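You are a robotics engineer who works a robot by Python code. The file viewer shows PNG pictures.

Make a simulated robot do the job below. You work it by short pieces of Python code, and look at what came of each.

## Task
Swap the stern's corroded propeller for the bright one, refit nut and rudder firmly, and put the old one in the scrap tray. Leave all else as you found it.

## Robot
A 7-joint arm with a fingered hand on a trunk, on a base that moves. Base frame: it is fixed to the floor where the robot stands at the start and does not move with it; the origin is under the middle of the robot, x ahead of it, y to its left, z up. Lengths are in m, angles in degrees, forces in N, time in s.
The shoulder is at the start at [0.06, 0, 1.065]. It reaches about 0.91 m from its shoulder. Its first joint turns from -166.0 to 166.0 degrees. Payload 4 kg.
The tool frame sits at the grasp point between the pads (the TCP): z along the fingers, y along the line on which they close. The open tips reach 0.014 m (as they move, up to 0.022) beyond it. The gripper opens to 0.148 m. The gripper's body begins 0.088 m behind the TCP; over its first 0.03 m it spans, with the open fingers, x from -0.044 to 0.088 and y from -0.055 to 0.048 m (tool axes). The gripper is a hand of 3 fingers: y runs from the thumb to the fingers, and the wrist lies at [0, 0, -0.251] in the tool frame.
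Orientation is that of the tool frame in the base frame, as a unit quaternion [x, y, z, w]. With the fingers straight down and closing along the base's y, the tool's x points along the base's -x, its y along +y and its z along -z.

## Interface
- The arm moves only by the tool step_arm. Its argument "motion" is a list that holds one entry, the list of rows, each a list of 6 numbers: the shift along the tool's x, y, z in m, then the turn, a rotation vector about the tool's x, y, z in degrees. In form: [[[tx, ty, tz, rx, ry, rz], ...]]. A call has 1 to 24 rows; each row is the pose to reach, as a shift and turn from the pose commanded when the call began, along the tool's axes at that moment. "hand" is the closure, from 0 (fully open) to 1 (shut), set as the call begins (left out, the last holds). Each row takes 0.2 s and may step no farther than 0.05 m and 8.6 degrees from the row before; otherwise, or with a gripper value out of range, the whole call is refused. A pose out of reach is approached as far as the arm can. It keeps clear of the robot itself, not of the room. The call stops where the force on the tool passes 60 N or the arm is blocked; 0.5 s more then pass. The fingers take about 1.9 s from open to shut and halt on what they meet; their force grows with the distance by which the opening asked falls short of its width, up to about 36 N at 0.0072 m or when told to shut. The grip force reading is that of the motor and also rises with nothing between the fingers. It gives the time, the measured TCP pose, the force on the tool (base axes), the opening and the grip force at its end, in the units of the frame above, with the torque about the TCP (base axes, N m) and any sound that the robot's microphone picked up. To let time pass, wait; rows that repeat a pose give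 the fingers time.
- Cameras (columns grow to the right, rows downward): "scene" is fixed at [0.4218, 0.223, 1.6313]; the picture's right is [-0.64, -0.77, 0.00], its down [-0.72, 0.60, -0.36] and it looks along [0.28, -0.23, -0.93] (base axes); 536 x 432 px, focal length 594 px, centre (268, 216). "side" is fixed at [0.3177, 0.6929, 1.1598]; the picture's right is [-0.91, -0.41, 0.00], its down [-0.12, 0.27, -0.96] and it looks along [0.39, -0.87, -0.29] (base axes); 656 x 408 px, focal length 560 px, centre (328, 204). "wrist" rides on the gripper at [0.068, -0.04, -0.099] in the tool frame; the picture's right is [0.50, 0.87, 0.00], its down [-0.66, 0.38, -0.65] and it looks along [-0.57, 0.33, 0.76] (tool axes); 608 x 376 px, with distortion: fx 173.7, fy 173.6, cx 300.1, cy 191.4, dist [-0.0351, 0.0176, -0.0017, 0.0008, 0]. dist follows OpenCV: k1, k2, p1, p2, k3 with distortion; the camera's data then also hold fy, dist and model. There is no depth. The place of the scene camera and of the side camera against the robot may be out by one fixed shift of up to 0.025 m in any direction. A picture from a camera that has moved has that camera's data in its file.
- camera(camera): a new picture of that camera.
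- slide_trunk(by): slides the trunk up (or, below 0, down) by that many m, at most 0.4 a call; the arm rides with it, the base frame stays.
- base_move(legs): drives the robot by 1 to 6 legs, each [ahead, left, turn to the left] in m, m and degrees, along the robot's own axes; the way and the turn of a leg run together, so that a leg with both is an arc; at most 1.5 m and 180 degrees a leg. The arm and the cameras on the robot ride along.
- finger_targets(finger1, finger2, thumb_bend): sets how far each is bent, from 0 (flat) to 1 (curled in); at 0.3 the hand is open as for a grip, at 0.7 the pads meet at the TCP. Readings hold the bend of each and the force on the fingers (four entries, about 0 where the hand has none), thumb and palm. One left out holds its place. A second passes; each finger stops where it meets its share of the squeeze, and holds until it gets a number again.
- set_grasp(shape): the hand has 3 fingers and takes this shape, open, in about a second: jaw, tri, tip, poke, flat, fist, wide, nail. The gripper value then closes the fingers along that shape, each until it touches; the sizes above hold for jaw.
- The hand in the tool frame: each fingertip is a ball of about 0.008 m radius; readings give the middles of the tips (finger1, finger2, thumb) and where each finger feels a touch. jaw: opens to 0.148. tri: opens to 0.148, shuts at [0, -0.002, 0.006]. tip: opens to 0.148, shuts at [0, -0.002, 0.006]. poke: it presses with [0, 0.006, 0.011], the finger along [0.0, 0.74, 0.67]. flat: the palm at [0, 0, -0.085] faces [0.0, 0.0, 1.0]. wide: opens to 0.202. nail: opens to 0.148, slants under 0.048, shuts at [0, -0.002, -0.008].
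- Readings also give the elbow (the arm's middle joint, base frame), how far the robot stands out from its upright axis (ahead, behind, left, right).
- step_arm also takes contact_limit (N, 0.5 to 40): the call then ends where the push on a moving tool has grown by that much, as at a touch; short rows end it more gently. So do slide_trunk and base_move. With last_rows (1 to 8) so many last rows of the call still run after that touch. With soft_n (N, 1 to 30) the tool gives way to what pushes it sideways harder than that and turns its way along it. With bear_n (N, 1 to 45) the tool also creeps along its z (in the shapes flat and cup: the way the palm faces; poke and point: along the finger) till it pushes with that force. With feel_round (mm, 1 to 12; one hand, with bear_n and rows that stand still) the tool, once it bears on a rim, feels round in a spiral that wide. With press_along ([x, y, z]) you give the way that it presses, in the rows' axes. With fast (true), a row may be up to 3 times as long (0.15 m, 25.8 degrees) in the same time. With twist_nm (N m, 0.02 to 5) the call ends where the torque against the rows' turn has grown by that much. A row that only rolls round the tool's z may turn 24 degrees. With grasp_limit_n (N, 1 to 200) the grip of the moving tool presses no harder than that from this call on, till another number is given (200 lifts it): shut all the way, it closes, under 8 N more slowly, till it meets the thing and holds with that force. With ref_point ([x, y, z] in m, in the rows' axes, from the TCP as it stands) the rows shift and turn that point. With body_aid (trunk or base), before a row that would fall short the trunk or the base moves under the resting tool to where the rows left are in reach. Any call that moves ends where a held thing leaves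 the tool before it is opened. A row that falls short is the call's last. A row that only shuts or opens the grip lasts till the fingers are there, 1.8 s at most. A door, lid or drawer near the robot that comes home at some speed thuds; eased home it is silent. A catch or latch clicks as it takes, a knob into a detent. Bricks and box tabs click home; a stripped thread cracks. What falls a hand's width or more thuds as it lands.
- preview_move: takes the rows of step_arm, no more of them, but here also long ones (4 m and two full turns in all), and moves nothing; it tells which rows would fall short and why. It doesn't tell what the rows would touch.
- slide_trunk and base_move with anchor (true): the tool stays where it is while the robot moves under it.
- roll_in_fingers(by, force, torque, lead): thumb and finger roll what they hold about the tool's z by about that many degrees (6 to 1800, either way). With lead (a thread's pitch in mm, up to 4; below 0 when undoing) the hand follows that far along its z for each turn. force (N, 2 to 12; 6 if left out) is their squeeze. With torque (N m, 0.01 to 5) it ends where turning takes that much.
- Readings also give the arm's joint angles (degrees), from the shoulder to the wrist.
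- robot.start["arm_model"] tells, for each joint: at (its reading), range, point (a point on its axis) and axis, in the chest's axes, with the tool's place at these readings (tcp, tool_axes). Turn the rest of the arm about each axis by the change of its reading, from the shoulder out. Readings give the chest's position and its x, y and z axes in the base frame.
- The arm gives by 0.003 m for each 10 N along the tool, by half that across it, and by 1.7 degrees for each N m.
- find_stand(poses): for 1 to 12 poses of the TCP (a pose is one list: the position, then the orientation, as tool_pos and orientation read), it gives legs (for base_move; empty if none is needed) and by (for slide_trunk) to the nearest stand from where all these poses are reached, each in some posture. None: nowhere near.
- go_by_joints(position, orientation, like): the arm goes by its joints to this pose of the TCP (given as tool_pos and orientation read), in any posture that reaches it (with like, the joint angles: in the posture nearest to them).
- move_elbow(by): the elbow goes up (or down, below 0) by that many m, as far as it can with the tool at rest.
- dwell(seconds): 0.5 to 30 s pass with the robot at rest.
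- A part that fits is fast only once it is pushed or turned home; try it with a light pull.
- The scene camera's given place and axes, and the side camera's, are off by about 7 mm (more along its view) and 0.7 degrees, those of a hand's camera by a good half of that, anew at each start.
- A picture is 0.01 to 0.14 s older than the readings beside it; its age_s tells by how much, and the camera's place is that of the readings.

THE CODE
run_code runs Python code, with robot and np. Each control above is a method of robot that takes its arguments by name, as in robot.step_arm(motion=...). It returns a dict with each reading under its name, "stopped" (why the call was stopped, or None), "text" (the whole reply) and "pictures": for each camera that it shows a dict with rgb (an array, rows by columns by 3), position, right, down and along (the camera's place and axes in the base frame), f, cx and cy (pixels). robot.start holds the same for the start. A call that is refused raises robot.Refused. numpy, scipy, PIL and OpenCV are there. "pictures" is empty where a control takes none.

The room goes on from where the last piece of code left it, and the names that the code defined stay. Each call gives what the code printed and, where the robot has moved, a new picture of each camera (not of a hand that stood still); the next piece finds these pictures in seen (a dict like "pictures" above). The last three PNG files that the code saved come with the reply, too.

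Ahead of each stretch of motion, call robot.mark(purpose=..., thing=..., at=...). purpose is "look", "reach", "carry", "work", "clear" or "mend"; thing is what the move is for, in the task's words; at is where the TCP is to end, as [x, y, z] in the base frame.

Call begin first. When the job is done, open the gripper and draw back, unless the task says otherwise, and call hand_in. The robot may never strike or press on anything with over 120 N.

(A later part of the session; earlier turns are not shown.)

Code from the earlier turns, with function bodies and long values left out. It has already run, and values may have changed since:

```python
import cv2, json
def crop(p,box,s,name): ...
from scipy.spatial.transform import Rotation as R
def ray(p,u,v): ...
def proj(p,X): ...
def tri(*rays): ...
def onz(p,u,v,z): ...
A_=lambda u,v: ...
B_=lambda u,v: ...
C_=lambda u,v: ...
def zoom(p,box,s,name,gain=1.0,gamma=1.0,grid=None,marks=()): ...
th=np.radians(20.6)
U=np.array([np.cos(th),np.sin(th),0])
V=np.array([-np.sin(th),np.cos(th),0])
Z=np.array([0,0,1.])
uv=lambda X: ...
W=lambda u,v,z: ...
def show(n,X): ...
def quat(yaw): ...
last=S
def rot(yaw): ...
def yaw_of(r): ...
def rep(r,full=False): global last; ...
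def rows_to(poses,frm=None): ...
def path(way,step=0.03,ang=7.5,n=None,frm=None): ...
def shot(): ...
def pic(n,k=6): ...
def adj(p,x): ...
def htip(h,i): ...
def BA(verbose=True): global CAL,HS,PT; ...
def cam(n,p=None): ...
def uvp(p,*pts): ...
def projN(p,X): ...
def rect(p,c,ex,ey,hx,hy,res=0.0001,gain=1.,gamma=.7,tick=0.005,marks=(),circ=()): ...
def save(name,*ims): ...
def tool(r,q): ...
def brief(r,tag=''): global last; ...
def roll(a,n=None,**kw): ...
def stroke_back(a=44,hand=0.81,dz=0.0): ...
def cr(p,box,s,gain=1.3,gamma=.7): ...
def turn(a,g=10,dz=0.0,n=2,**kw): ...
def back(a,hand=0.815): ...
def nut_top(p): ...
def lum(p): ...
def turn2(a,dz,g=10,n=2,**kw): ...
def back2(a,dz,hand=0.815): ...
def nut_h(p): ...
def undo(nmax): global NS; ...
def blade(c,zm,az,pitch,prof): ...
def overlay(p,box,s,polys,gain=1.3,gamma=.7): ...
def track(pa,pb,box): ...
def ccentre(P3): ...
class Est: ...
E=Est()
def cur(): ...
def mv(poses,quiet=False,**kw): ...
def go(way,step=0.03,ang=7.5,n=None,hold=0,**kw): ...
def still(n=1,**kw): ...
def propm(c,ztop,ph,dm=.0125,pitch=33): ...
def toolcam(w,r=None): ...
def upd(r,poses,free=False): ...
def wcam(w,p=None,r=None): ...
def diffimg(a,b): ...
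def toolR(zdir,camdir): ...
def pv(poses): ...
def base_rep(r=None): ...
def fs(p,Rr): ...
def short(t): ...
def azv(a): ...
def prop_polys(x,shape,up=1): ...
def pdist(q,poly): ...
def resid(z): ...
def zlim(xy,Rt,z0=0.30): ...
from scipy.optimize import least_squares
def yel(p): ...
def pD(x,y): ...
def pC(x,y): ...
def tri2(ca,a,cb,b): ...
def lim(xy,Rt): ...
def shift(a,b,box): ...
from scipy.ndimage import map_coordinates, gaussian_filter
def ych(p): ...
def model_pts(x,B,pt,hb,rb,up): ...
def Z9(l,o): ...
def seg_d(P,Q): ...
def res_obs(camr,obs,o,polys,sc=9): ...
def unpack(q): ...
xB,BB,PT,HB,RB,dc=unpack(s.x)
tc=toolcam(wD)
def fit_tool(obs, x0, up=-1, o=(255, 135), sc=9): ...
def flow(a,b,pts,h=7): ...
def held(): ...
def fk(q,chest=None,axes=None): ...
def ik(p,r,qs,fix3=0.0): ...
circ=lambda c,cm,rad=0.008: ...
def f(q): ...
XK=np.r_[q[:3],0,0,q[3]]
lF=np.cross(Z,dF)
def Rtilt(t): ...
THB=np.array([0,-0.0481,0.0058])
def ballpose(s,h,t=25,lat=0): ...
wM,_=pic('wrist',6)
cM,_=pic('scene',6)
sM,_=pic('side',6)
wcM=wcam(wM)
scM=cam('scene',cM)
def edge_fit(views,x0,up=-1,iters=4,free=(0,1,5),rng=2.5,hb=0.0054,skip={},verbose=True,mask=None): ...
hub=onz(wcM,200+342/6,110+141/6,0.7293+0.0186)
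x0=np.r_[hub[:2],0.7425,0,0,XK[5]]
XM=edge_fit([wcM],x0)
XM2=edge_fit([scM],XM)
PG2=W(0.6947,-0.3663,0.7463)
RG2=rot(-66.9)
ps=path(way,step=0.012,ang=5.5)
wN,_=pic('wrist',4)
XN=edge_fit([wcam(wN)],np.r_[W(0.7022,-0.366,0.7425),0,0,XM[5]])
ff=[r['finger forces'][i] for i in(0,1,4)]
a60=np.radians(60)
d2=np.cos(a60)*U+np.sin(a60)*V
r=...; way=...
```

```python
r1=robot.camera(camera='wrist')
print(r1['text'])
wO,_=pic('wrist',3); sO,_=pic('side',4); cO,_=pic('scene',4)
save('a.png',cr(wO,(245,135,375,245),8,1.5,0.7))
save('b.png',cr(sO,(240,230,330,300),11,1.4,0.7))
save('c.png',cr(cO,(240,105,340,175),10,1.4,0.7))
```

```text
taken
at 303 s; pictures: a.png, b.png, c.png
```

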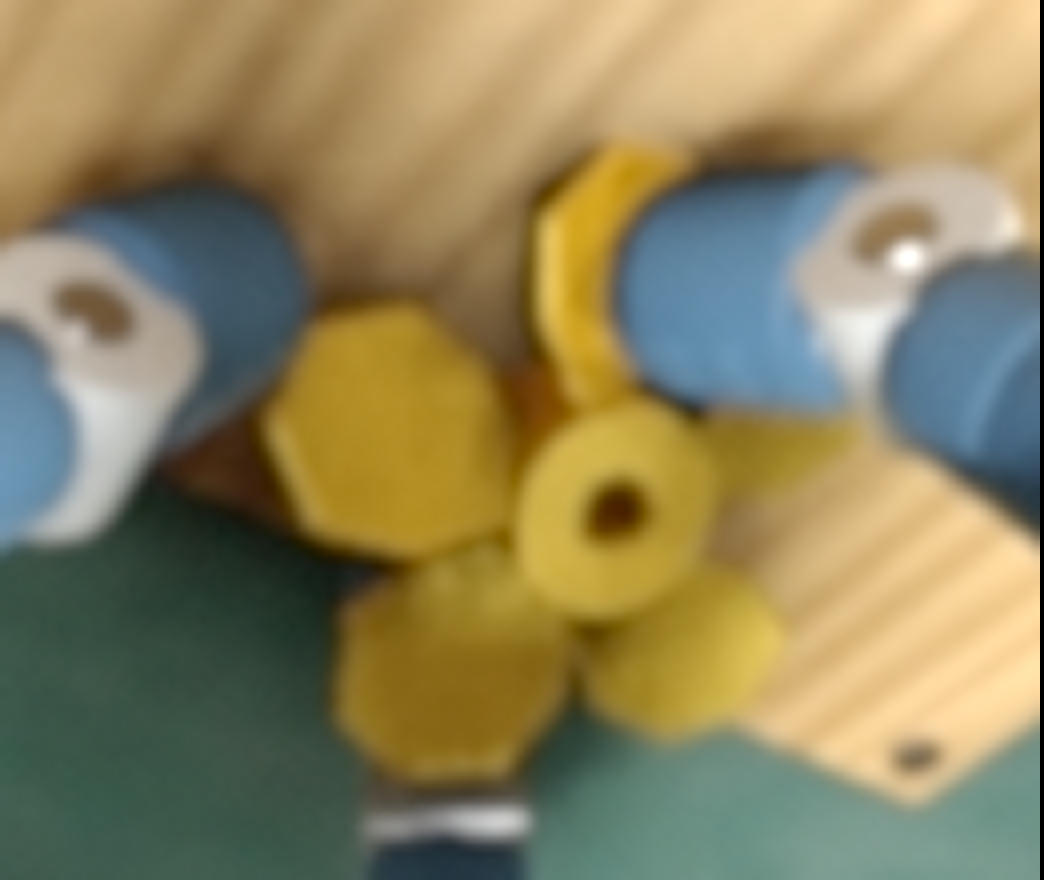

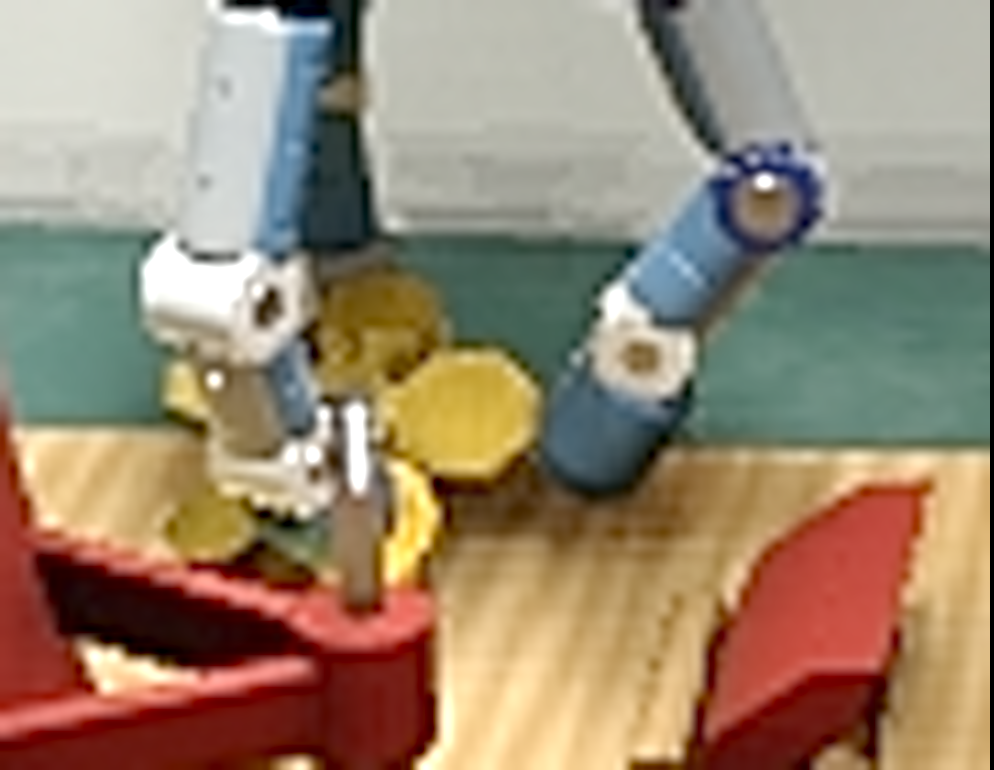

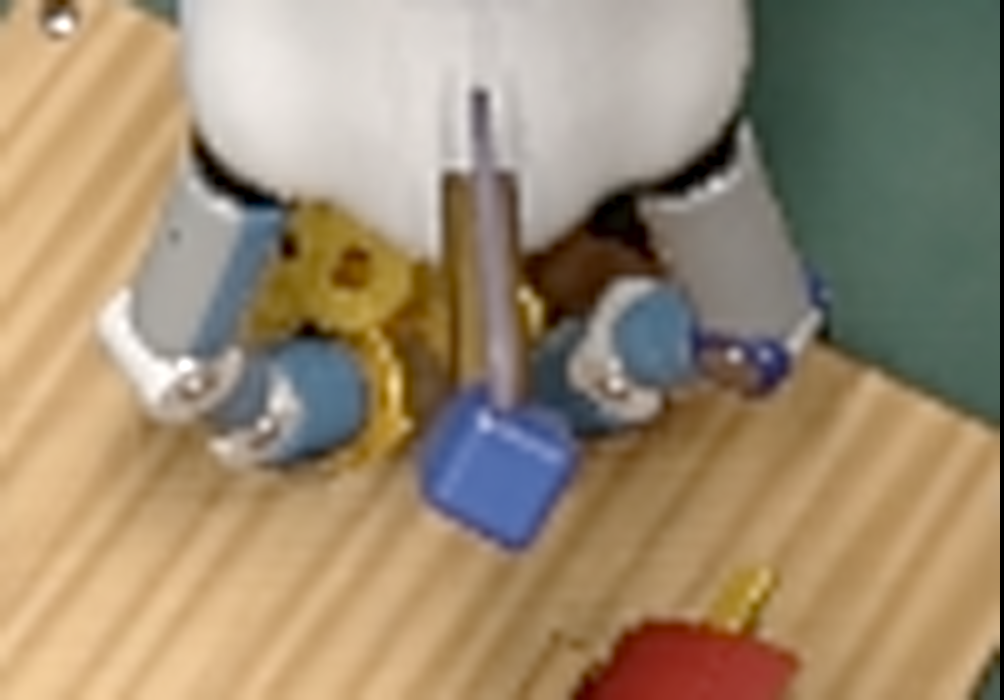

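```python
obsO={0:[(262,405),(300,345),(335,315),(420,302),(465,350),(505,400),(400,560),(315,535),(285,470)],
      1:[(345,625),(335,700),(380,780),(440,785),(505,778),(560,695),(400,575)],
      2:[(585,665),(610,715),(670,742),(735,715),(785,645),(765,595),(720,570)],
      3:[(720,478),(770,492),(830,462),(858,435)],
      4:[(560,380),(535,300),(535,215),(575,178),(620,145),(690,158)],
      5:[(515,530),(530,470),(575,415),(640,397),(695,425),(718,480),(700,545),(660,595),(600,618),(545,595)]}
obsOs={0:[(430,352),(500,348),(540,395),(535,440),(490,475),(440,478)],1:[(325,305),(355,270),(410,272),(442,300),(448,335)],3:[(165,535),(175,510),(200,557),(245,550)],4:[(400,460),(430,485),(440,520),(420,560),(405,580)],2:[(165,375),(170,405),(200,425)]}
obsOc={4:[(375,325),(405,370),(413,415),(385,455),(340,472)],5:[(400,300),(360,332),(320,320)]}
wcO=wcam(wO); sdO=cam('side',sO); scO=cam('scene',cO)
def f(x):
    pl=model_pts(x,BB*.99,PT,0.0054,RB,-1)
    return np.r_[res_obs(wcO,obsO,(245,135),pl,8),res_obs(sdO,obsOs,(240,230),pl,11),res_obs(scO,obsOc,(240,105),pl,10)]
ax=np.radians(25)*np.cross(Z,np.cos(np.radians(75))*U+np.sin(np.radians(75))*V)
s=least_squares(f,np.r_[W(0.705,-0.361,0.745),ax[:2],XN[5]],x_scale=[1e-3]*3+[.02]*3,loss='soft_l1',f_scale=0.4)
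XO=s.x; RO=R.from_rotvec([XO[3],XO[4],0])*R.from_euler('z',XO[5]); nO=RO.apply(Z)
print(uv(XO[:3]),'tilt',np.degrees(np.arccos(nO[2])),'toward',np.degrees(np.arctan2(nO@V,nO@U)),np.abs(s.fun).mean())
pl=model_pts(XO,BB*.99,PT,0.0054,RB,-1)
for k in range(5): print(k,[uv(pl[k][j]).tolist() for j in(3,4,5,6)])
T=np.array([E.p+E.r.apply(t) for t in last['fingertips']])
for t in T:
    l=RO.inv().apply(t-XO[:3]); print(uv(t),'in prop',(l*1e3).round(1),'rho',np.hypot(*l[:2])*1e3,'az',np.degrees(np.arctan2(l[1],l[0]))%360)
save('a.png',overlay(wcO,(245,135,375,245),8,pl+[circ(t,wcO) for t in T],1.5,0.7))
save('b.png',overlay(sdO,(240,230,330,300),11,pl+[circ(t,sdO) for t in T],1.4,0.7))
```

```text
[ 0.7115 -0.3674  0.7445] tilt 31.160941101119242 toward 72.82222751442991 0.45681185984650063
0 [[0.6850135214445815, -0.3751113083722513, 0.7574196297292156], [0.6779385689123612, -0.36975638329150023, 0.7527631634006998], [0.6781278414554256, -0.3635220081499644, 0.7459284895878444], [0.6862113794920035, -0.3598712863888707, 0.7405888444612921]]
1 [[0.71603158421369, -0.3921313158862086, 0.7617129306130388], [0.7070425726048318, -0.3963837893479838, 0.7629486467515353], [0.6985247930060748, -0.39424501415314606, 0.7600350415960557], [0.6953796661901773, -0.3862844804259194, 0.7542108466531604]]
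2 [[0.7414867434188259, -0.3727711816575864, 0.7459822796826586], [0.7424954022894926, -0.3824066090166473, 0.7485423581019879], [0.7364636945168329, -0.38918944311196085, 0.7503389344598914], [0.7261134227687251, -0.38896496452033946, 0.7502707380856096]]
3 [[0.726200834227531, -0.34378595316358035, 0.7319669018587004], [0.7353024523395036, -0.3471408304485114, 0.7294532987139901], [0.7395142735956667, -0.3553419223727871, 0.7302398586829701], [0.7359396422380596, -0.3642084007599459, 0.7342136148796304]]
4 [[0.6912984635932305, -0.34523223101122497, 0.7390355729287027], [0.6954041351063728, -0.33932256098501223, 0.7320618998484898], [0.7034607336409974, -0.3394785751622459, 0.7275140538465373], [0.7112788232724764, -0.3462275188169487, 0.7282298755443413]]
[ 0.7076 -0.3445  0.7435] in prop [  3.2 -20.8   9.8] rho 21.023103889764226 az 278.73869399775447
[ 0.7077 -0.3872  0.7429] in prop [  3.9  16.  -11.8] rho 16.45280931608215 az 76.44107191899178
[ 0.6716 -0.3671  0.7434] in prop [39.  -5.2 -6.9] rho 39.326028175938106 az 352.44537727670115
at 303 s; pictures: a.png, b.png
```

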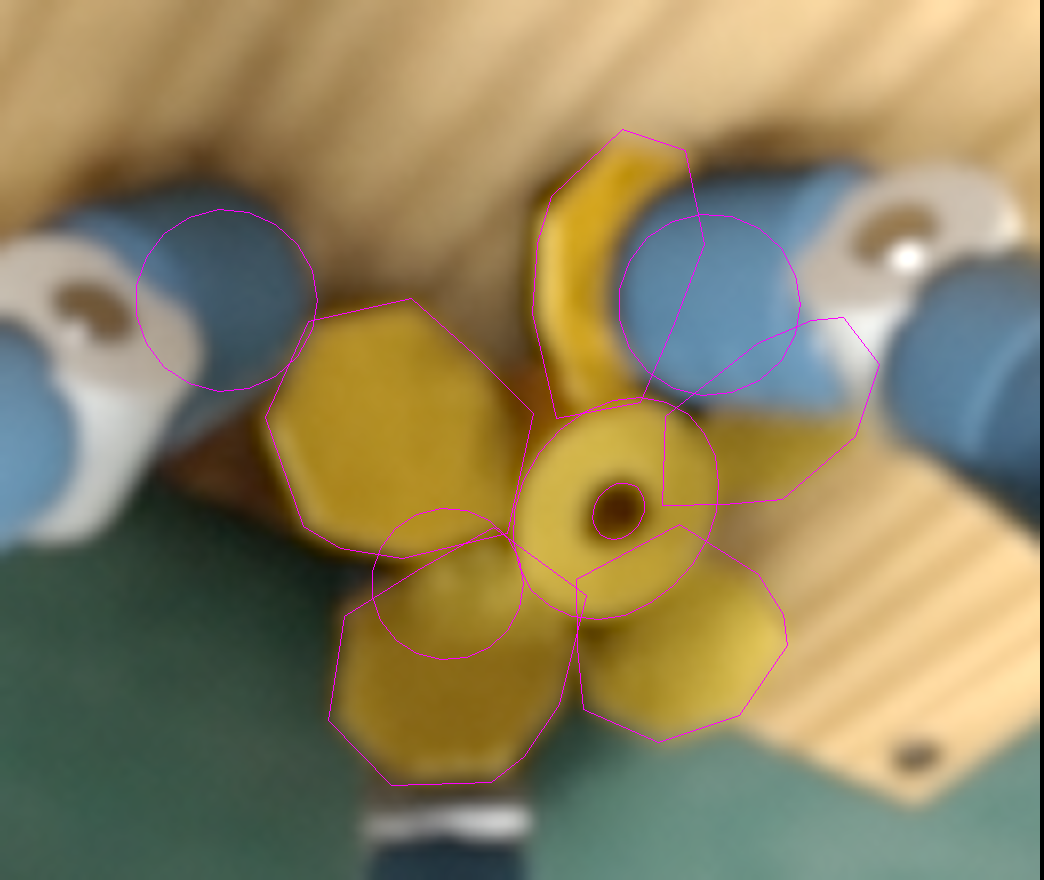

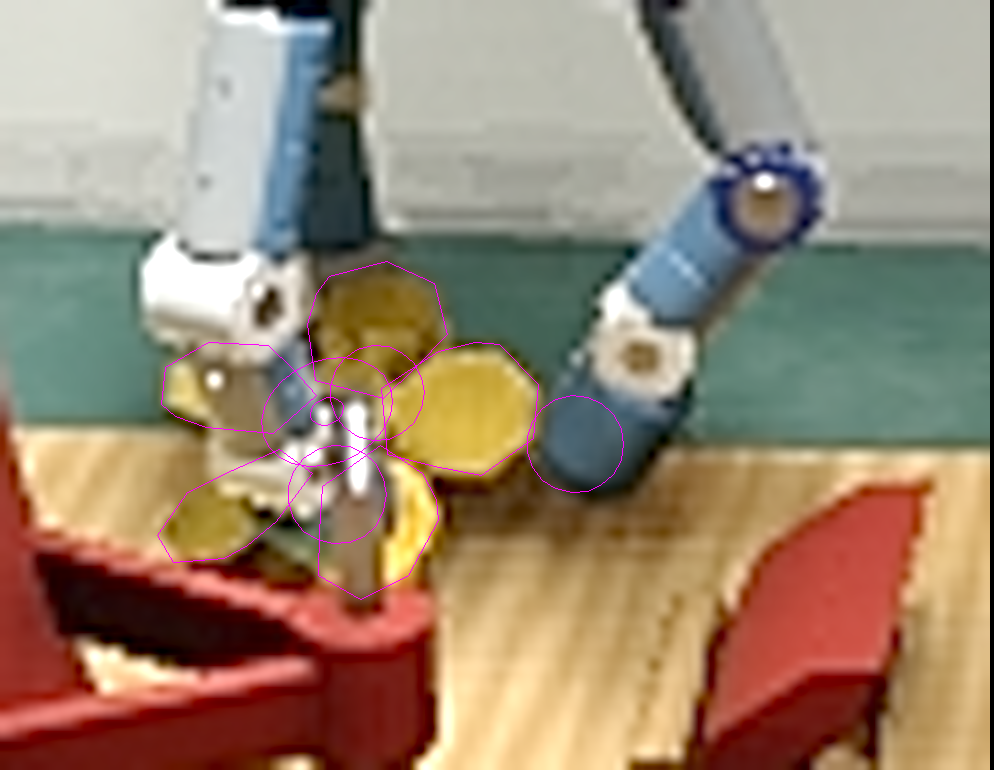

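```python
print(last['bend'])
robot.mark(purpose='mend',thing='bright propeller',at=[float(x) for x in E.p])
r=rep(robot.finger_targets(finger1=0.42,thumb_bend=0.52)); print(r['bend'])
wP,_=pic('wrist',3); sP,_=pic('side',4); cP,_=pic('scene',4)
wcP=wcam(wP); sdP=cam('side',sP)
T=np.array([E.p+E.r.apply(t) for t in last['fingertips']])
save('a.png',overlay(wcP,(245,135,375,245),8,pl+[circ(t,wcP) for t in T],1.5,0.7))
save('b.png',overlay(sdP,(240,230,330,300),11,pl+[circ(t,sdP) for t in T],1.4,0.7))
```

```text
[0.62, 0.62, 0.6]
t 304.8 uvz [ 0.6948 -0.3659  0.7478] yaw -67.2 tilt [-0.48  0.08] F [-0.1 -0.1  0.2] M [ 0.043 -0.027 -0.02 ] w 0.0502 g 0.2 stop None
    mean force: [0.06, 0.12, 0.16]
    finger forces: [0.0, 0.2, 0.1, 0.0, 0.0, 0.0]
    fingertips: [[0.0327, 0.0188, 0.0061], [-0.0199, 0.011, 0.0028], [-0.0005, -0.0366, 0.0066]]
    joint angles: [12.1, 47.7, 0.8, 104.0, -1.5, 28.6, -33.8]
[0.54, 0.63, 0.54]
at 305 s; pictures: scene, wrist, side, a.png, b.png
```

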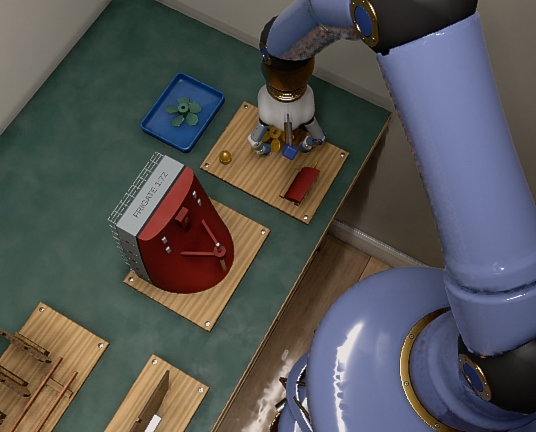

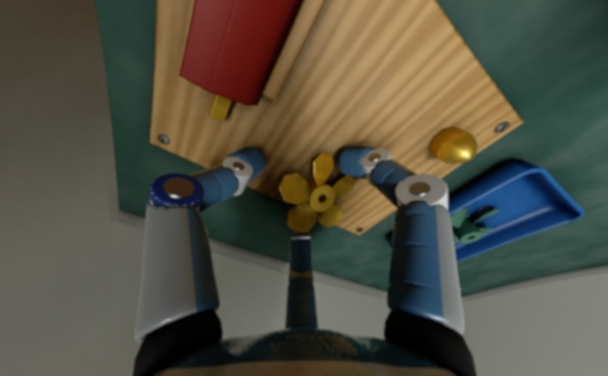

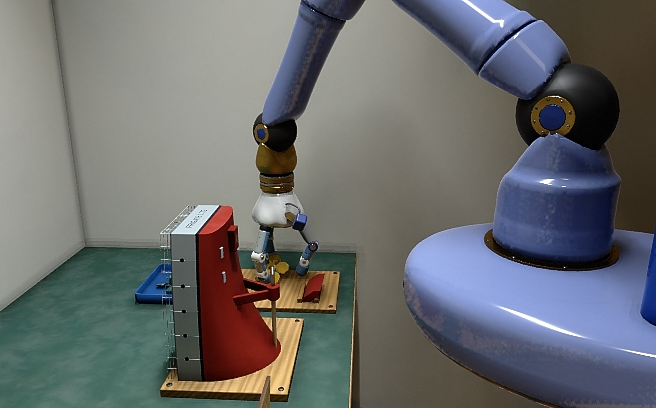

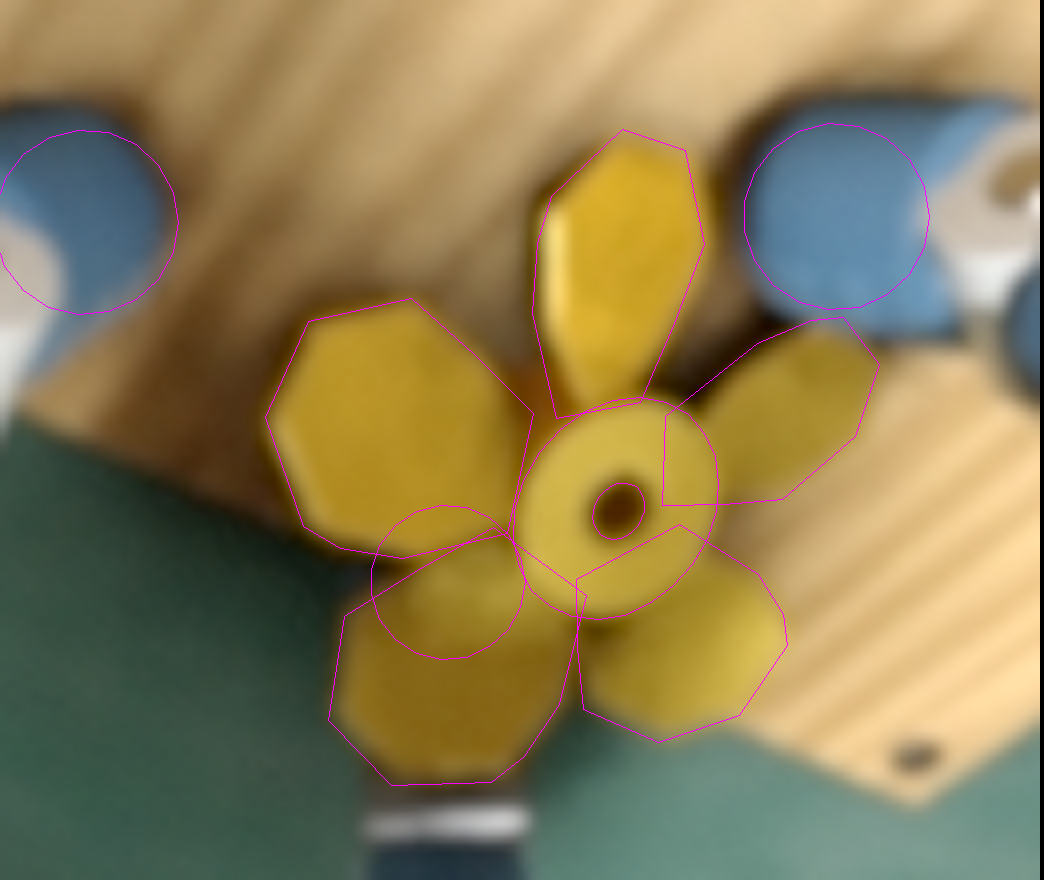

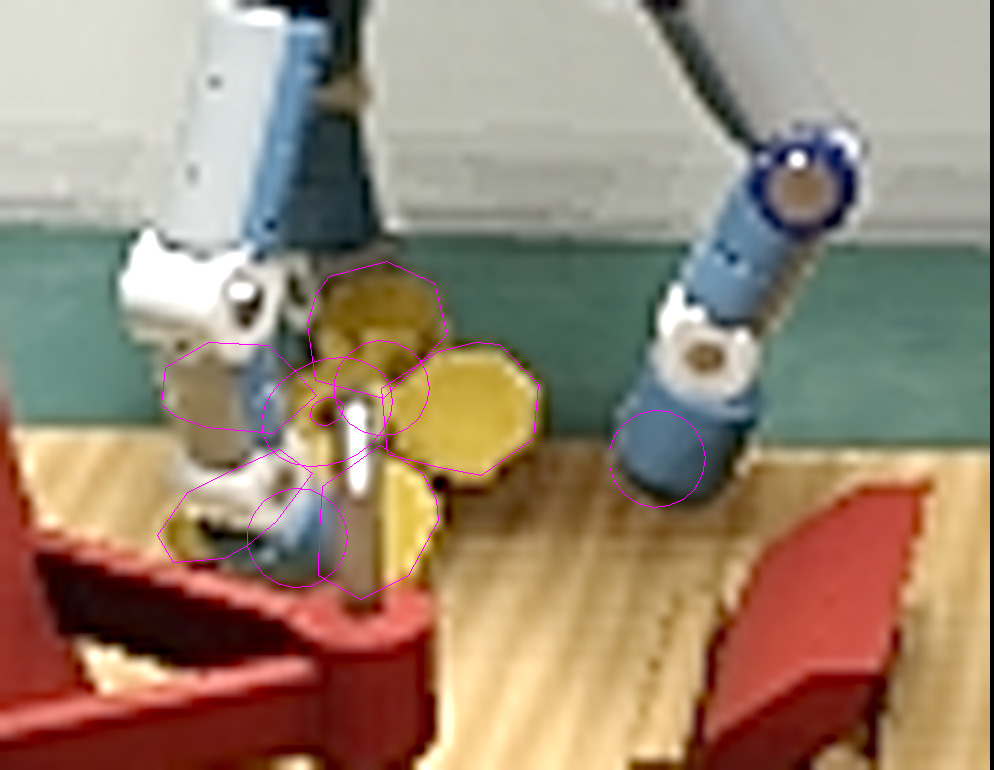

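```python
a73=np.radians(73); d3=np.cos(a73)*U+np.sin(a73)*V
p0,r0=cur(); B2=p0+r0.apply([-0.0203,0.0114,0.0035])
s0=(B2@d3+0.1185)*1e3; h0=(B2[2]-0.7293)*1e3; print(s0,h0)
arc=[(35,46.2,11.2),(40,47.2,10.5),(47,48.5,9.6),(54,50,9.2),(61,51,9),(68,52,9),(75,53,9),(82,53.5,9),(89,54,9),(96,54,9),(103,54.5,9),(110,56,9),(114,57.5,9)]
ps=[]
for t,L,o in arc:
    t=np.radians(t); s_=-L*np.cos(t)-o*np.sin(t); h_=L*np.sin(t)-o*np.cos(t)
    ps.append((p0+(s_-s0)*1e-3*d3+(h_-h0)*1e-3*Z,r0))
print(pv(ps),uv(ps[-1][0]))
robot.mark(purpose='mend',thing='bright propeller',at=[float(x) for x in ps[-1][0]])
r=mv(ps,contact_limit=4)
wQ,_=pic('wrist',5); sQ,_=pic('side',4); cQ,_=pic('scene',5)
save('a.png',cr(wQ,(215,70,395,220),6,1.2,0.8))
save('c.png',cr(cQ,(205,105,325,195),8,1.2,0.8))
```

```text
-43.81873806627701 14.471895474331031
every row is in reach [ 0.712  -0.3097  0.789 ]
t 308.5 uvz [ 0.7124 -0.3099  0.79  ] yaw -67.2 tilt [-0.41 -0.02] F [-0.2  0.1  0.7] M [-0.016 -0.015 -0.02 ] w 0.0725 g 0.1 stop None
    finger forces: [0.0, 0.0, 0.0, 0.0, 0.0, 0.1]
    fingertips: [[0.052, 0.03, 0.0061], [-0.0203, 0.0108, 0.0038], [-0.0003, -0.0404, 0.0063]]
    joint angles: [4.6, 40.8, 0.6, 108.0, -1.0, 31.4, -26.9]
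    joints allow a turn about the tool's z of: [250.0, -190.0]
    est [ 0.7123 -0.3098  0.7897] +- [0.65 0.65 0.65]
at 309 s; pictures: scene, wrist, side, a.png, c.png
```

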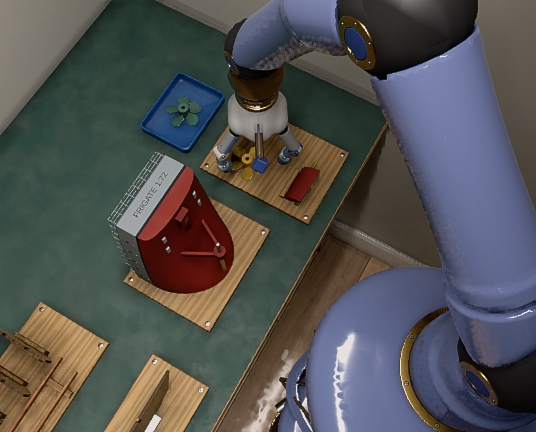

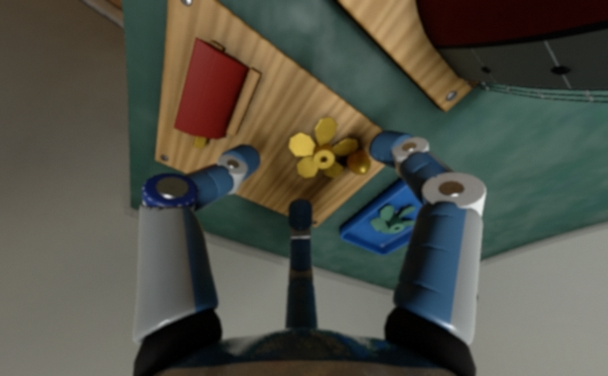

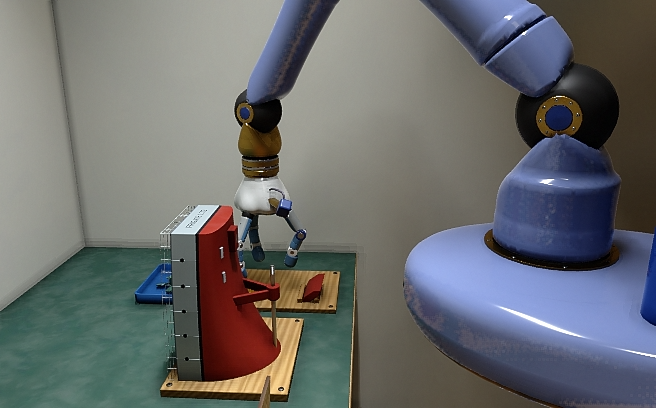

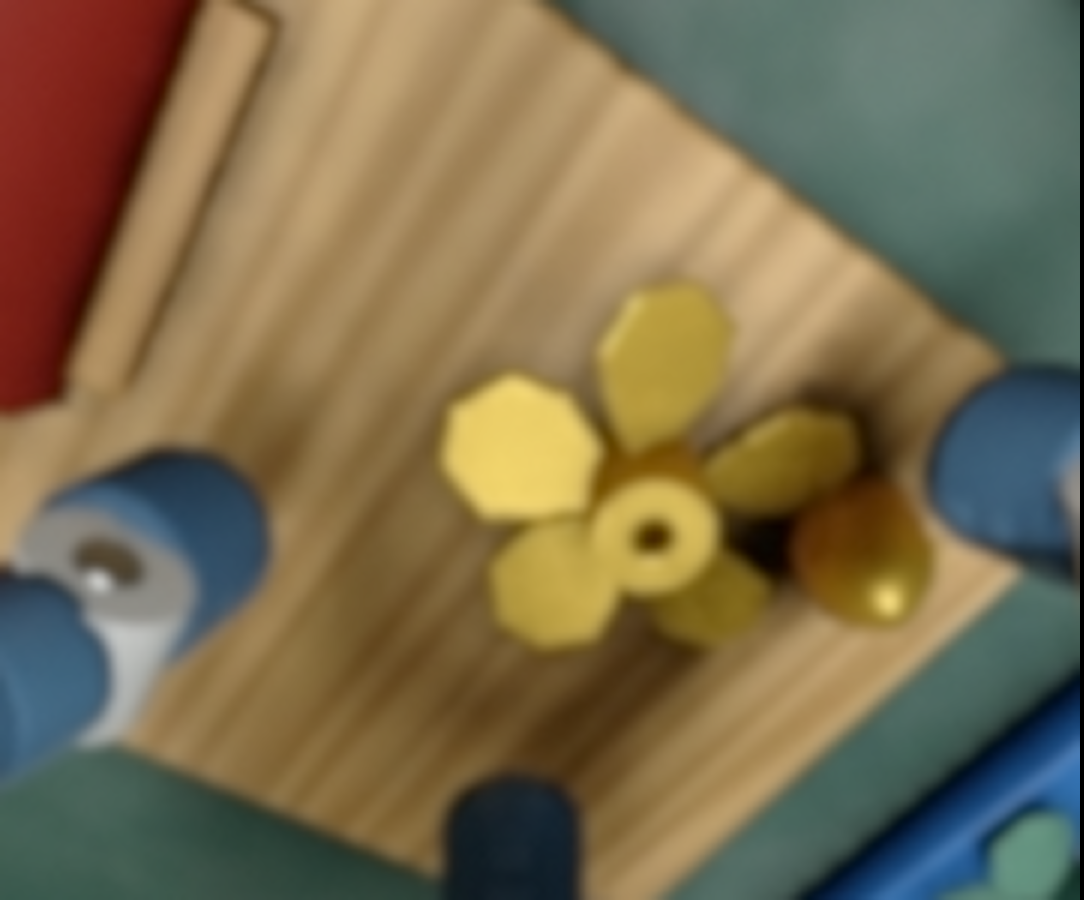

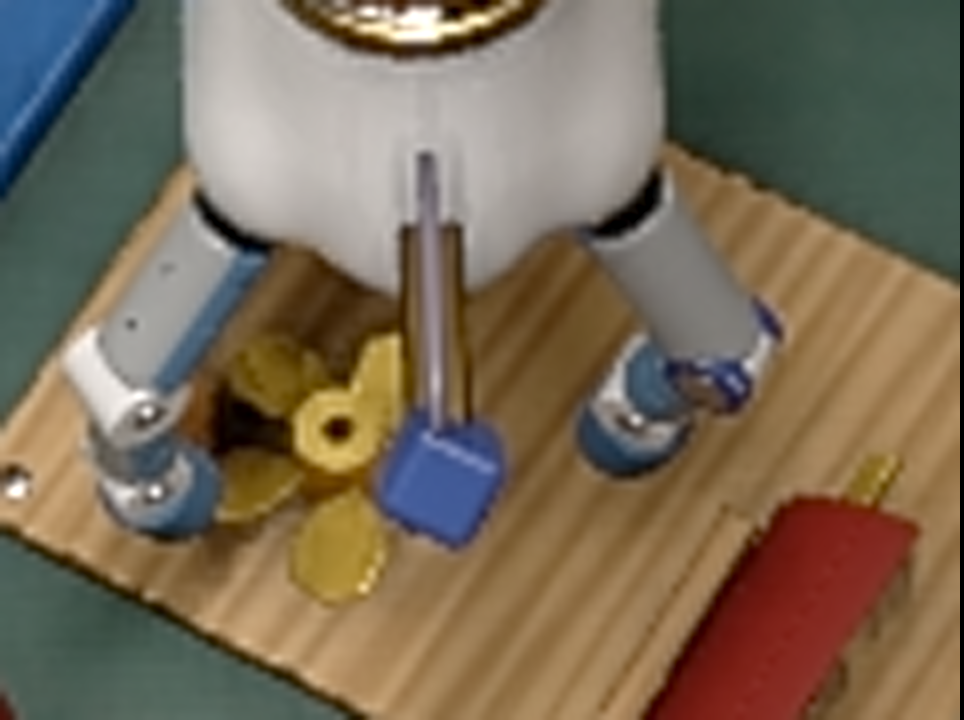

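```python
wcQ=wcam(wQ); scQ=cam('scene',cQ)
obsQ={0:[(515,372),(480,386),(455,403),(440,455),(460,492),(485,520),(540,522),(565,392),(600,445)],
      4:[(597,355),(612,325),(640,290),(680,282),(712,290),(733,330),(722,380),(695,425),(612,410)],
      3:[(720,455),(760,425),(800,408),(845,412),(862,440),(852,475),(800,505),(740,512)],
      2:[(660,622),(685,643),(720,648),(755,625),(770,595),(745,562)],
      1:[(505,540),(490,578),(500,615),(525,642),(570,650),(600,635),(618,600)],
      5:[(592,535),(607,497),(655,477),(700,492),(720,535),(703,578),(655,597),(610,580)]}
obsQc={4:[(292,560),(300,590),(335,603),(370,592),(388,555),(378,520),(312,520)],3:[(225,468),(265,450),(295,460),(265,510),(225,522)],2:[(230,372),(245,342),(285,337),(310,350),(250,400)],5:[(293,430),(305,398),(338,387),(305,463),(338,473),(368,462)]}
def f(q):
    x=np.r_[q[:2],0.7293+q[3],0,0,q[2]]
    pl=model_pts(x,BB*q[6],PT,-(q[4]-q[3]),q[5],1)
    return np.r_[res_obs(wcQ,obsQ,(215,70),pl,6),res_obs(scQ,obsQc,(205,105),[p_+q[7:10] for p_ in pl],8),q[7:]/0.001*0.5,(q[3]-0.0055)/0.0007*.5]
s=least_squares(f,np.r_[W(0.728,-0.313,0)[:2],np.radians(217)+th,0.0055,0.019,0.009,0.99,0,0,0],x_scale=[1e-3,1e-3,.02,1e-3,1e-3,1e-3,.02,1e-3,1e-3,1e-3],loss='soft_l1',f_scale=0.4)
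q=s.x; XQ=np.r_[q[:2],0.7293+q[3],0,0,q[2]]
print(uv(XQ[:3]),'blade az',np.degrees(q[2]-th)%72,'hb',q[3],'top',q[4],'rtop',q[5],'scale',q[6],(q[7:]*1e3).round(1),np.abs(s.fun).mean())
plQ=model_pts(XQ,BB*q[6],PT,-(q[4]-q[3]),q[5],1)
save('a.png',overlay(wcQ,(275,105,380,190),9,plQ,1.2,0.8))
print('nut',uv(onz(wcQ,215+862/6,70+552/6,0.7293+0.011)))
# lowest ball centre over the blades
from matplotlib.path import Path as MP
```

```text
[ 0.7296 -0.2992  0.735 ] blade az 46.513021663834934 hb 0.005676798688592874 top 0.0189121846490605 rtop 0.01021996198685923 scale 0.9827198071465781 [-1.7 -0.4 -0.2] 0.48249711332207856
nut [ 0.7631 -0.2858  0.7403]
Traceback (most recent call last):
  File "code117", line 21, in <module>
    from matplotlib.path import Path as MP
ModuleNotFoundError: No module named 'matplotlib'
at 309 s; pictures: a.png
```

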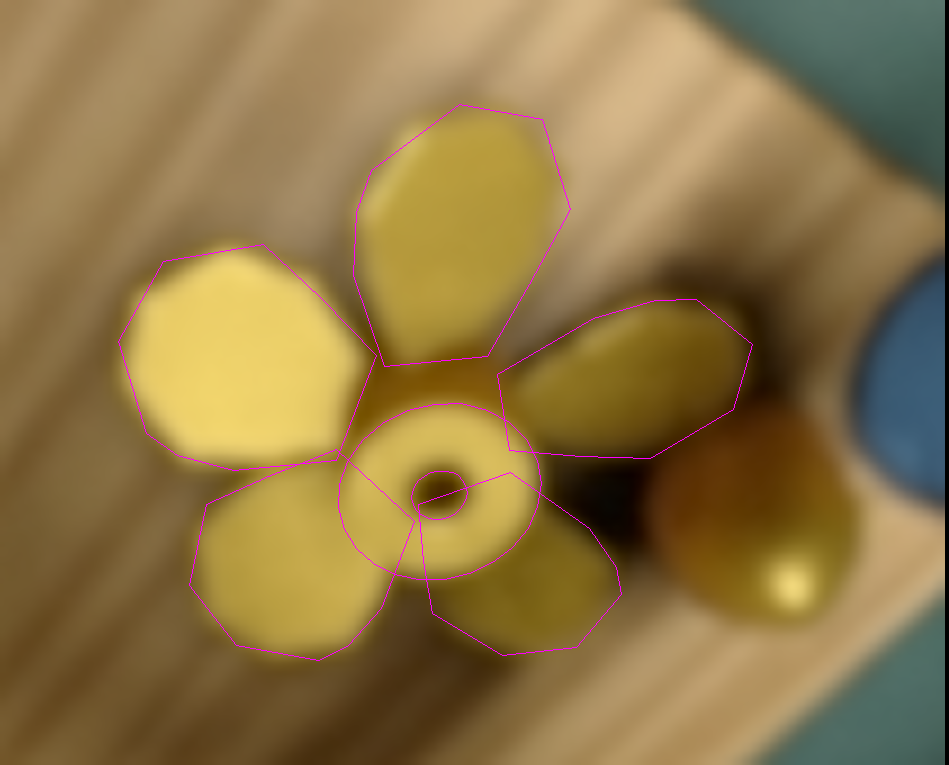

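```python
def blade_cloud(B,pt,thick=0.0007):
    a,b=np.meshgrid(np.arange(0.007,0.036,0.0003),np.arange(-0.013,0.013,0.0003)); P=np.c_[a.ravel(),b.ravel()]
    ins=np.array([cv2.pointPolygonTest((B*1e3).astype(np.float32),(float(x*1e3),float(y*1e3)),False)>=0 for x,y in P]); P=P[ins]
    L=np.c_[P[:,0],P[:,1]*np.cos(pt),P[:,1]*np.sin(pt)+thick]
    return np.vstack([R.from_euler('z',72*k,degrees=True).apply(L) for k in range(5)])
Bs=np.array([(8.3,4.5),(18.5,10.5),(24.9,11.6),(28.9,10.2),(34.5,2.5),(33,-6.7),(24.2,-11.7),(16.4,-9),(8.6,-4.5)])*1e-3
for pt in(17.5,24):
    CL=blade_cloud(Bs,np.radians(pt))
    def hmin(rho,az,rb=0.008):
        d2=(CL[:,0]-rho*np.cos(np.radians(az)))**2+(CL[:,1]-rho*np.sin(np.radians(az)))**2; m=d2<rb*rb
        return (CL[m,2]+np.sqrt(rb*rb-d2[m])).max()*1e3+5.5
    print('pitch',pt,'az  ',' '.join('%5d'%a for a in range(-42,36,6)))
    for rho in(0.0155,0.0175,0.020,0.023): print('   rho',rho,' '.join('%5.1f'%hmin(rho,a) for a in range(-42,36,6)))
```

```text
pitch 17.5 az     -42   -36   -30   -24   -18   -12    -6     0     6    12    18    24    30
   rho 0.0155  16.6  16.3  15.6  14.4  13.1  13.6  14.1  14.6  15.1  15.6  16.1  16.5  16.6
   rho 0.0175  16.9  16.5  15.6  14.0  12.9  13.4  14.0  14.6  15.2  15.7  16.3  16.8  16.9
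   rho 0.02  17.3  16.8  15.6  13.3  12.6  13.3  13.9  14.6  15.2  15.9  16.5  17.1  17.3
   rho 0.023  17.3  16.6  15.0  11.6  12.3  13.1  13.8  14.6  15.3  16.1  16.8  17.4  17.3
pitch 24 az     -42   -36   -30   -24   -18   -12    -6     0     6    12    18    24    30
   rho 0.0155  17.5  17.1  16.3  15.0  12.8  13.5  14.2  15.0  15.7  16.4  17.1  17.4  17.5
   rho 0.0175  17.9  17.4  16.4  14.6  12.5  13.3  14.1  15.0  15.8  16.6  17.4  17.9  17.9
   rho 0.02  18.3  17.8  16.5  13.7  12.2  13.1  14.0  15.0  15.9  16.8  17.7  18.3  18.3
   rho 0.023  18.4  17.5  15.7  10.8  11.8  12.8  13.9  15.0  16.0  17.1  18.1  18.6  18.4
at 309 s; pictures: none, as the robot has not moved
```

```python
PH=W(0.7290,-0.2992,0.770); RH=rot(-68.5)
robot.mark(purpose='reach',thing='bright propeller',at=[float(x) for x in W(0.7290,-0.2992,0.750)])
ps=path([(W(0.725,-0.302,0.786),RH),(PH,RH)],step=0.006)
r=mv(ps,hand=0.835,grasp_limit_n=9)
wR,_=pic('wrist',6); cR,_=pic('scene',5)
wcR=wcam(wR); T=np.array([E.p+E.r.apply(t) for t in last['fingertips']])
plQ=model_pts(XQ,BB*np.array([.98,-.98]),-PT*-1,-(0.019-0.0055),0.0097,1)
save('a.png',overlay(wcR,(255,125,365,215),9,plQ+[circ(t,wcR) for t in T],1.3,0.8))
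```

```text
t 310.6 uvz [ 0.7287 -0.3001  0.7695] yaw -68.4 tilt [-0.07  0.09] F [0.5 0.  0. ] M [ 0.047 -0.018  0.   ] w 0.0254 g 0.1 stop None
    finger forces: [0.1, 0.1, 0.1, 0.0, 0.1, 0.1]
    fingertips: [[0.0197, 0.0108, 0.0063], [-0.0167, 0.0105, 0.007], [0.0, -0.0204, 0.0061]]
    joint angles: [2.6, 44.5, 0.5, 105.1, -0.3, 30.4, -24.4]
    joints allow a turn about the tool's z of: [250.0, -200.0]
    est [ 0.7289 -0.2996  0.7697] +- [0.57 0.57 0.57]
at 311 s; pictures: scene, wrist, side, a.png
```

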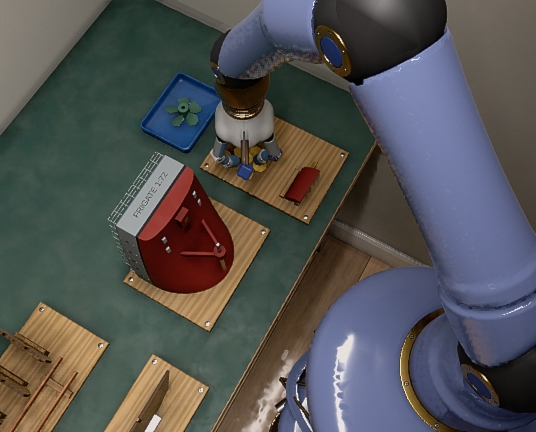

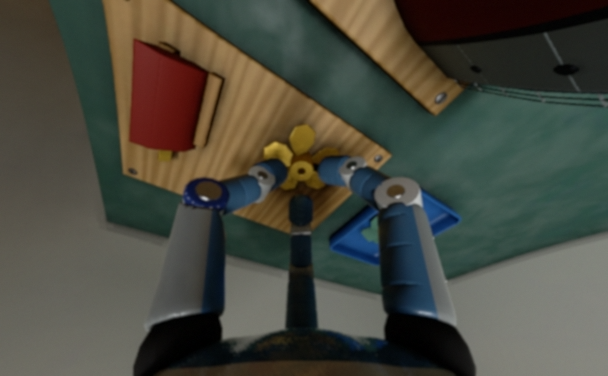

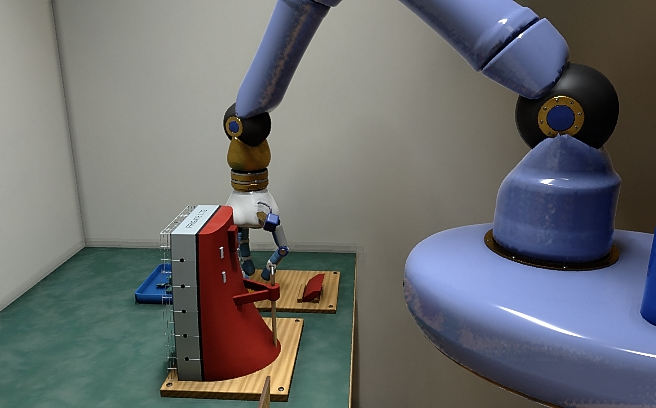

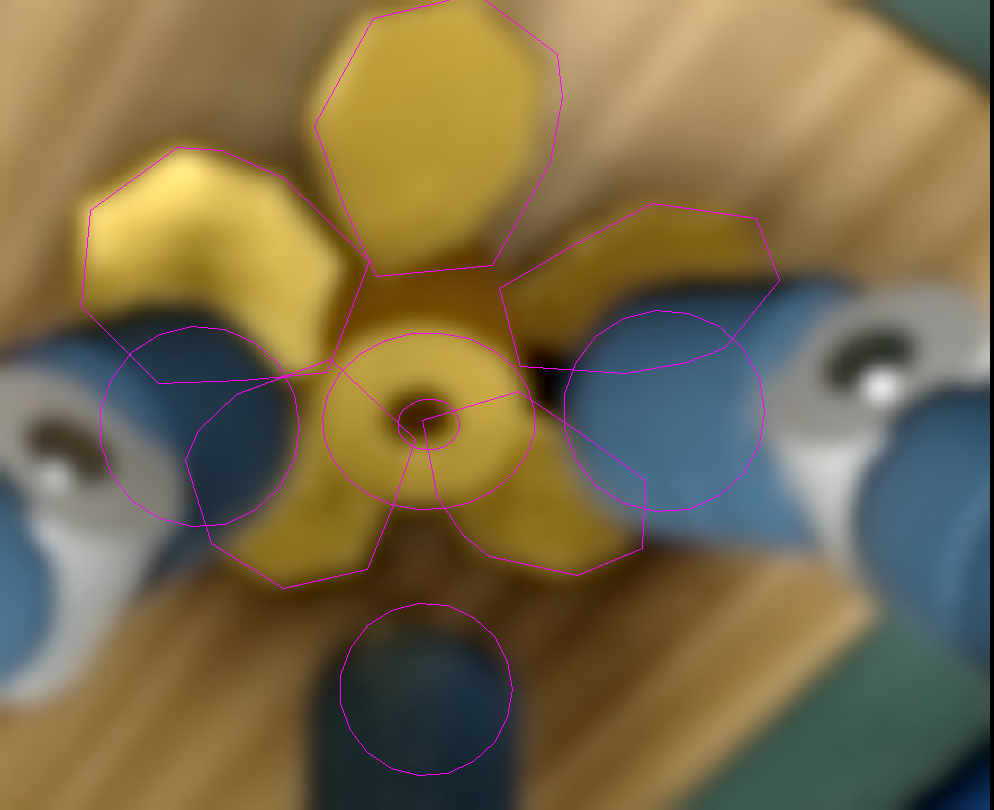

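```python
hub=onz(wcR,255+422/9,125+414/9,0.7483); print(uv(hub),'tcp',uv(E.p))
p0,r0=cur(); xy=0.6*hub[:2]+0.4*W(0.729,-0.2992,0)[:2]
ps=[(np.r_[xy,z],RH) for z in(0.7665,0.762,0.758,0.755,0.753,0.7515,0.750,0.7485,0.747,0.7455,0.744)]
r=mv(ps,contact_limit=8)
wS,_=pic('wrist',4); wcS=wcam(wS); T=np.array([E.p+E.r.apply(t) for t in last['fingertips']])
save('a.png',overlay(wcS,(255,135,365,225),9,plQ+[circ(t,wcS) for t in T],1.3,0.8))
```

```text
[ 0.7286 -0.2986  0.7483] tcp [ 0.7289 -0.2996  0.7697]
t 312.8 uvz [ 0.7294 -0.2994  0.7528] yaw -68.4 tilt [0.03 0.16] F [-0.4 -0.2  2.9] M [-0.015  0.016  0.02 ] w 0.0245 g 0.0 stop stopped in row 9: the force on the tool changed by as much as was asked; the commanded pose now lies on the row's line, as far along as the tool got
    finger forces: [1.3, 2.2, 0.0, 0.0, 0.1, 0.0]
    fingertips: [[0.0182, 0.0102, 0.006], [-0.0167, 0.0105, 0.007], [0.0, -0.0204, 0.0061]]
    touch: [[0.0192, 0.0057, 0.0143], [-0.0178, 0.005, 0.0141], -]
    joint angles: [2.4, 46.7, 0.5, 104.7, -0.4, 28.6, -24.1]
    joints allow a turn about the tool's z of: [250.0, -200.0]
    stopped in row 9: the force on the tool changed by as much as was asked; the commanded pose now lies on the row's line, as far along as the tool got
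    est [ 0.7291 -0.2991  0.7519] +- [0.54 0.54 0.77]
at 313 s; pictures: scene, wrist, side, a.png
```

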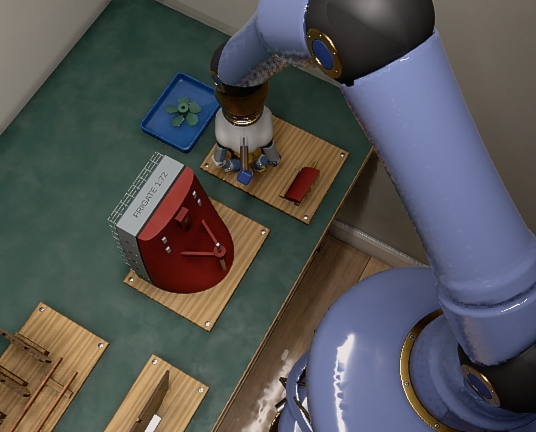

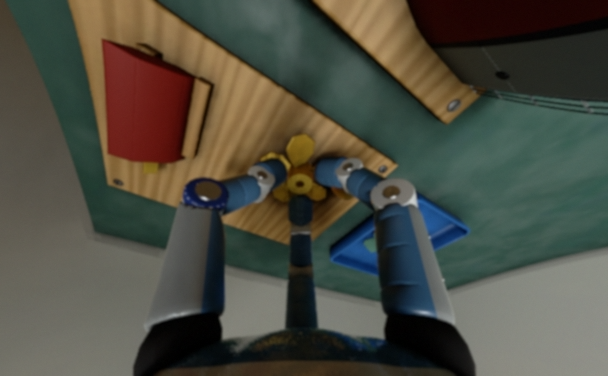

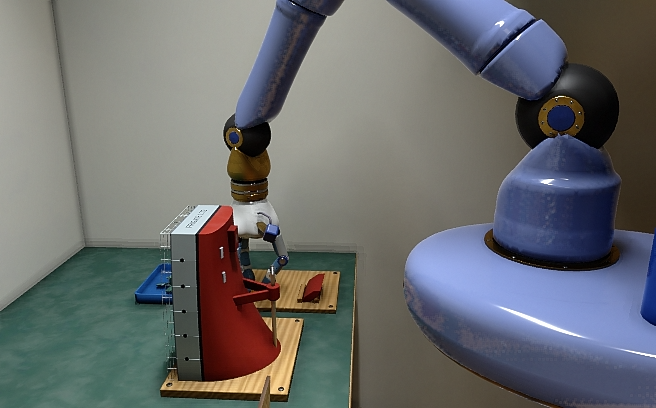

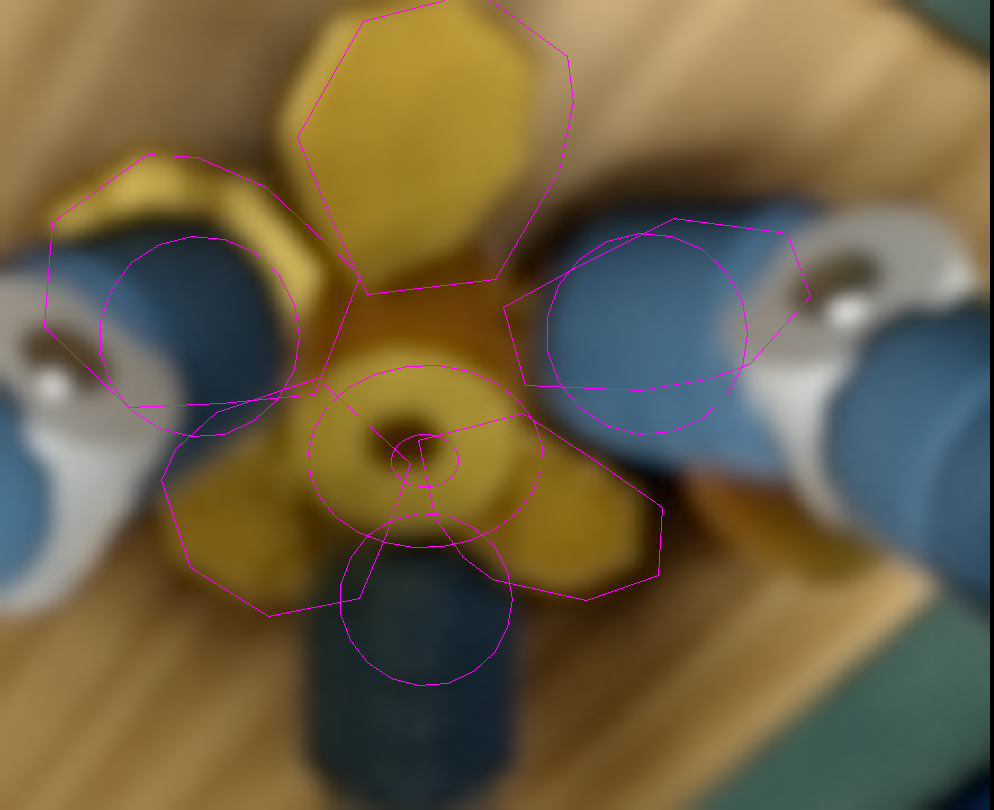

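```python
r=still(4,bear_n=10); upd(r,None,free=True)
wS,_=pic('wrist',4)
r=still(1,hand=1.0,grasp_limit_n=9)
if min(r['finger forces'][i] for i in(0,1,4))<6: r=still(2)
wT,_=pic('wrist',4)
def tv(wp,box=(262,140,352,220),s=6,extra=[]):
    c_=dict(tc,rgb=wp['rgb']); t=np.linspace(0,2*np.pi,25)
    rings=[np.c_[.0095*np.cos(t),.0095*np.sin(t),0*t+z] for z in(0.006,0.002)]
    return overlay(c_,box,s,rings+extra,1.3,0.8)
save('a.png',tv(wS),tv(wT))
```

```text
t 314.1 uvz [ 0.7284 -0.2976  0.751 ] yaw -68.4 tilt [0.12 0.23] F [0.6 0.7 9.9] M [ 0.039 -0.068  0.   ] w 0.0259 g 0.1 stop None
    mean force: [0.27, 0.71, 8.55]
    finger forces: [5.8, 3.0, 0.0, 0.0, 0.0, 0.0]
    fingertips: [[0.0164, 0.0096, 0.006], [-0.0184, 0.0096, 0.0046], [0.0, -0.0204, 0.0061]]
    touch: [[0.0182, 0.0063, 0.015], [-0.0197, 0.0064, 0.0142], -]
    joint angles: [2.5, 46.8, 0.6, 104.9, -0.3, 28.3, -24.2]
    joints allow a turn about the tool's z of: [250.0, -200.0]
t 315.2 uvz [ 0.73   -0.2997  0.7523] yaw -68.4 tilt [0.12 0.23] F [0.4 0.2 6.6] M [ 0.015 -0.016  0.01 ] w 0.0197 g 9.1 stop None
    mean force: [1.0, 0.16, 8.47]
    finger forces: [7.6, 6.4, 0.0, 0.1, 3.5, 0.1]
    fingertips: [[0.0131, 0.0068, 0.005], [-0.0128, 0.0087, 0.0049], [0.0009, -0.016, 0.0057]]
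    touch: [[0.0101, 0.0036, 0.0089], [-0.0107, 0.0047, 0.0082], [0.0003, -0.01, 0.005]]
    joint angles: [2.4, 46.9, 0.5, 104.8, -0.4, 28.2, -24.1]
    joints allow a turn about the tool's z of: [250.0, -200.0]
t 315.7 uvz [ 0.7299 -0.2996  0.7521] yaw -68.4 tilt [-0.04  0.25] F [0.4 0.5 5.3] M [ 0.05  -0.008 -0.01 ] w 0.019 g 9.3 stop None
    mean force: [0.46, 0.49, 5.61]
    finger forces: [10.9, 8.6, 0.0, 0.0, 7.4, 0.0]
    fingertips: [[0.0118, 0.0069, 0.0055], [-0.013, 0.0068, 0.0048], [0.0009, -0.016, 0.0057]]
    touch: [[0.0084, 0.0045, 0.0075], [-0.0086, 0.0047, 0.005], [0.0001, -0.0093, 0.0053]]
    joint angles: [2.5, 46.9, 0.6, 104.8, -0.3, 28.3, -24.2]
    joints allow a turn about the tool's z of: [250.0, -200.0]
at 316 s; pictures: scene, wrist, side, a.png
```

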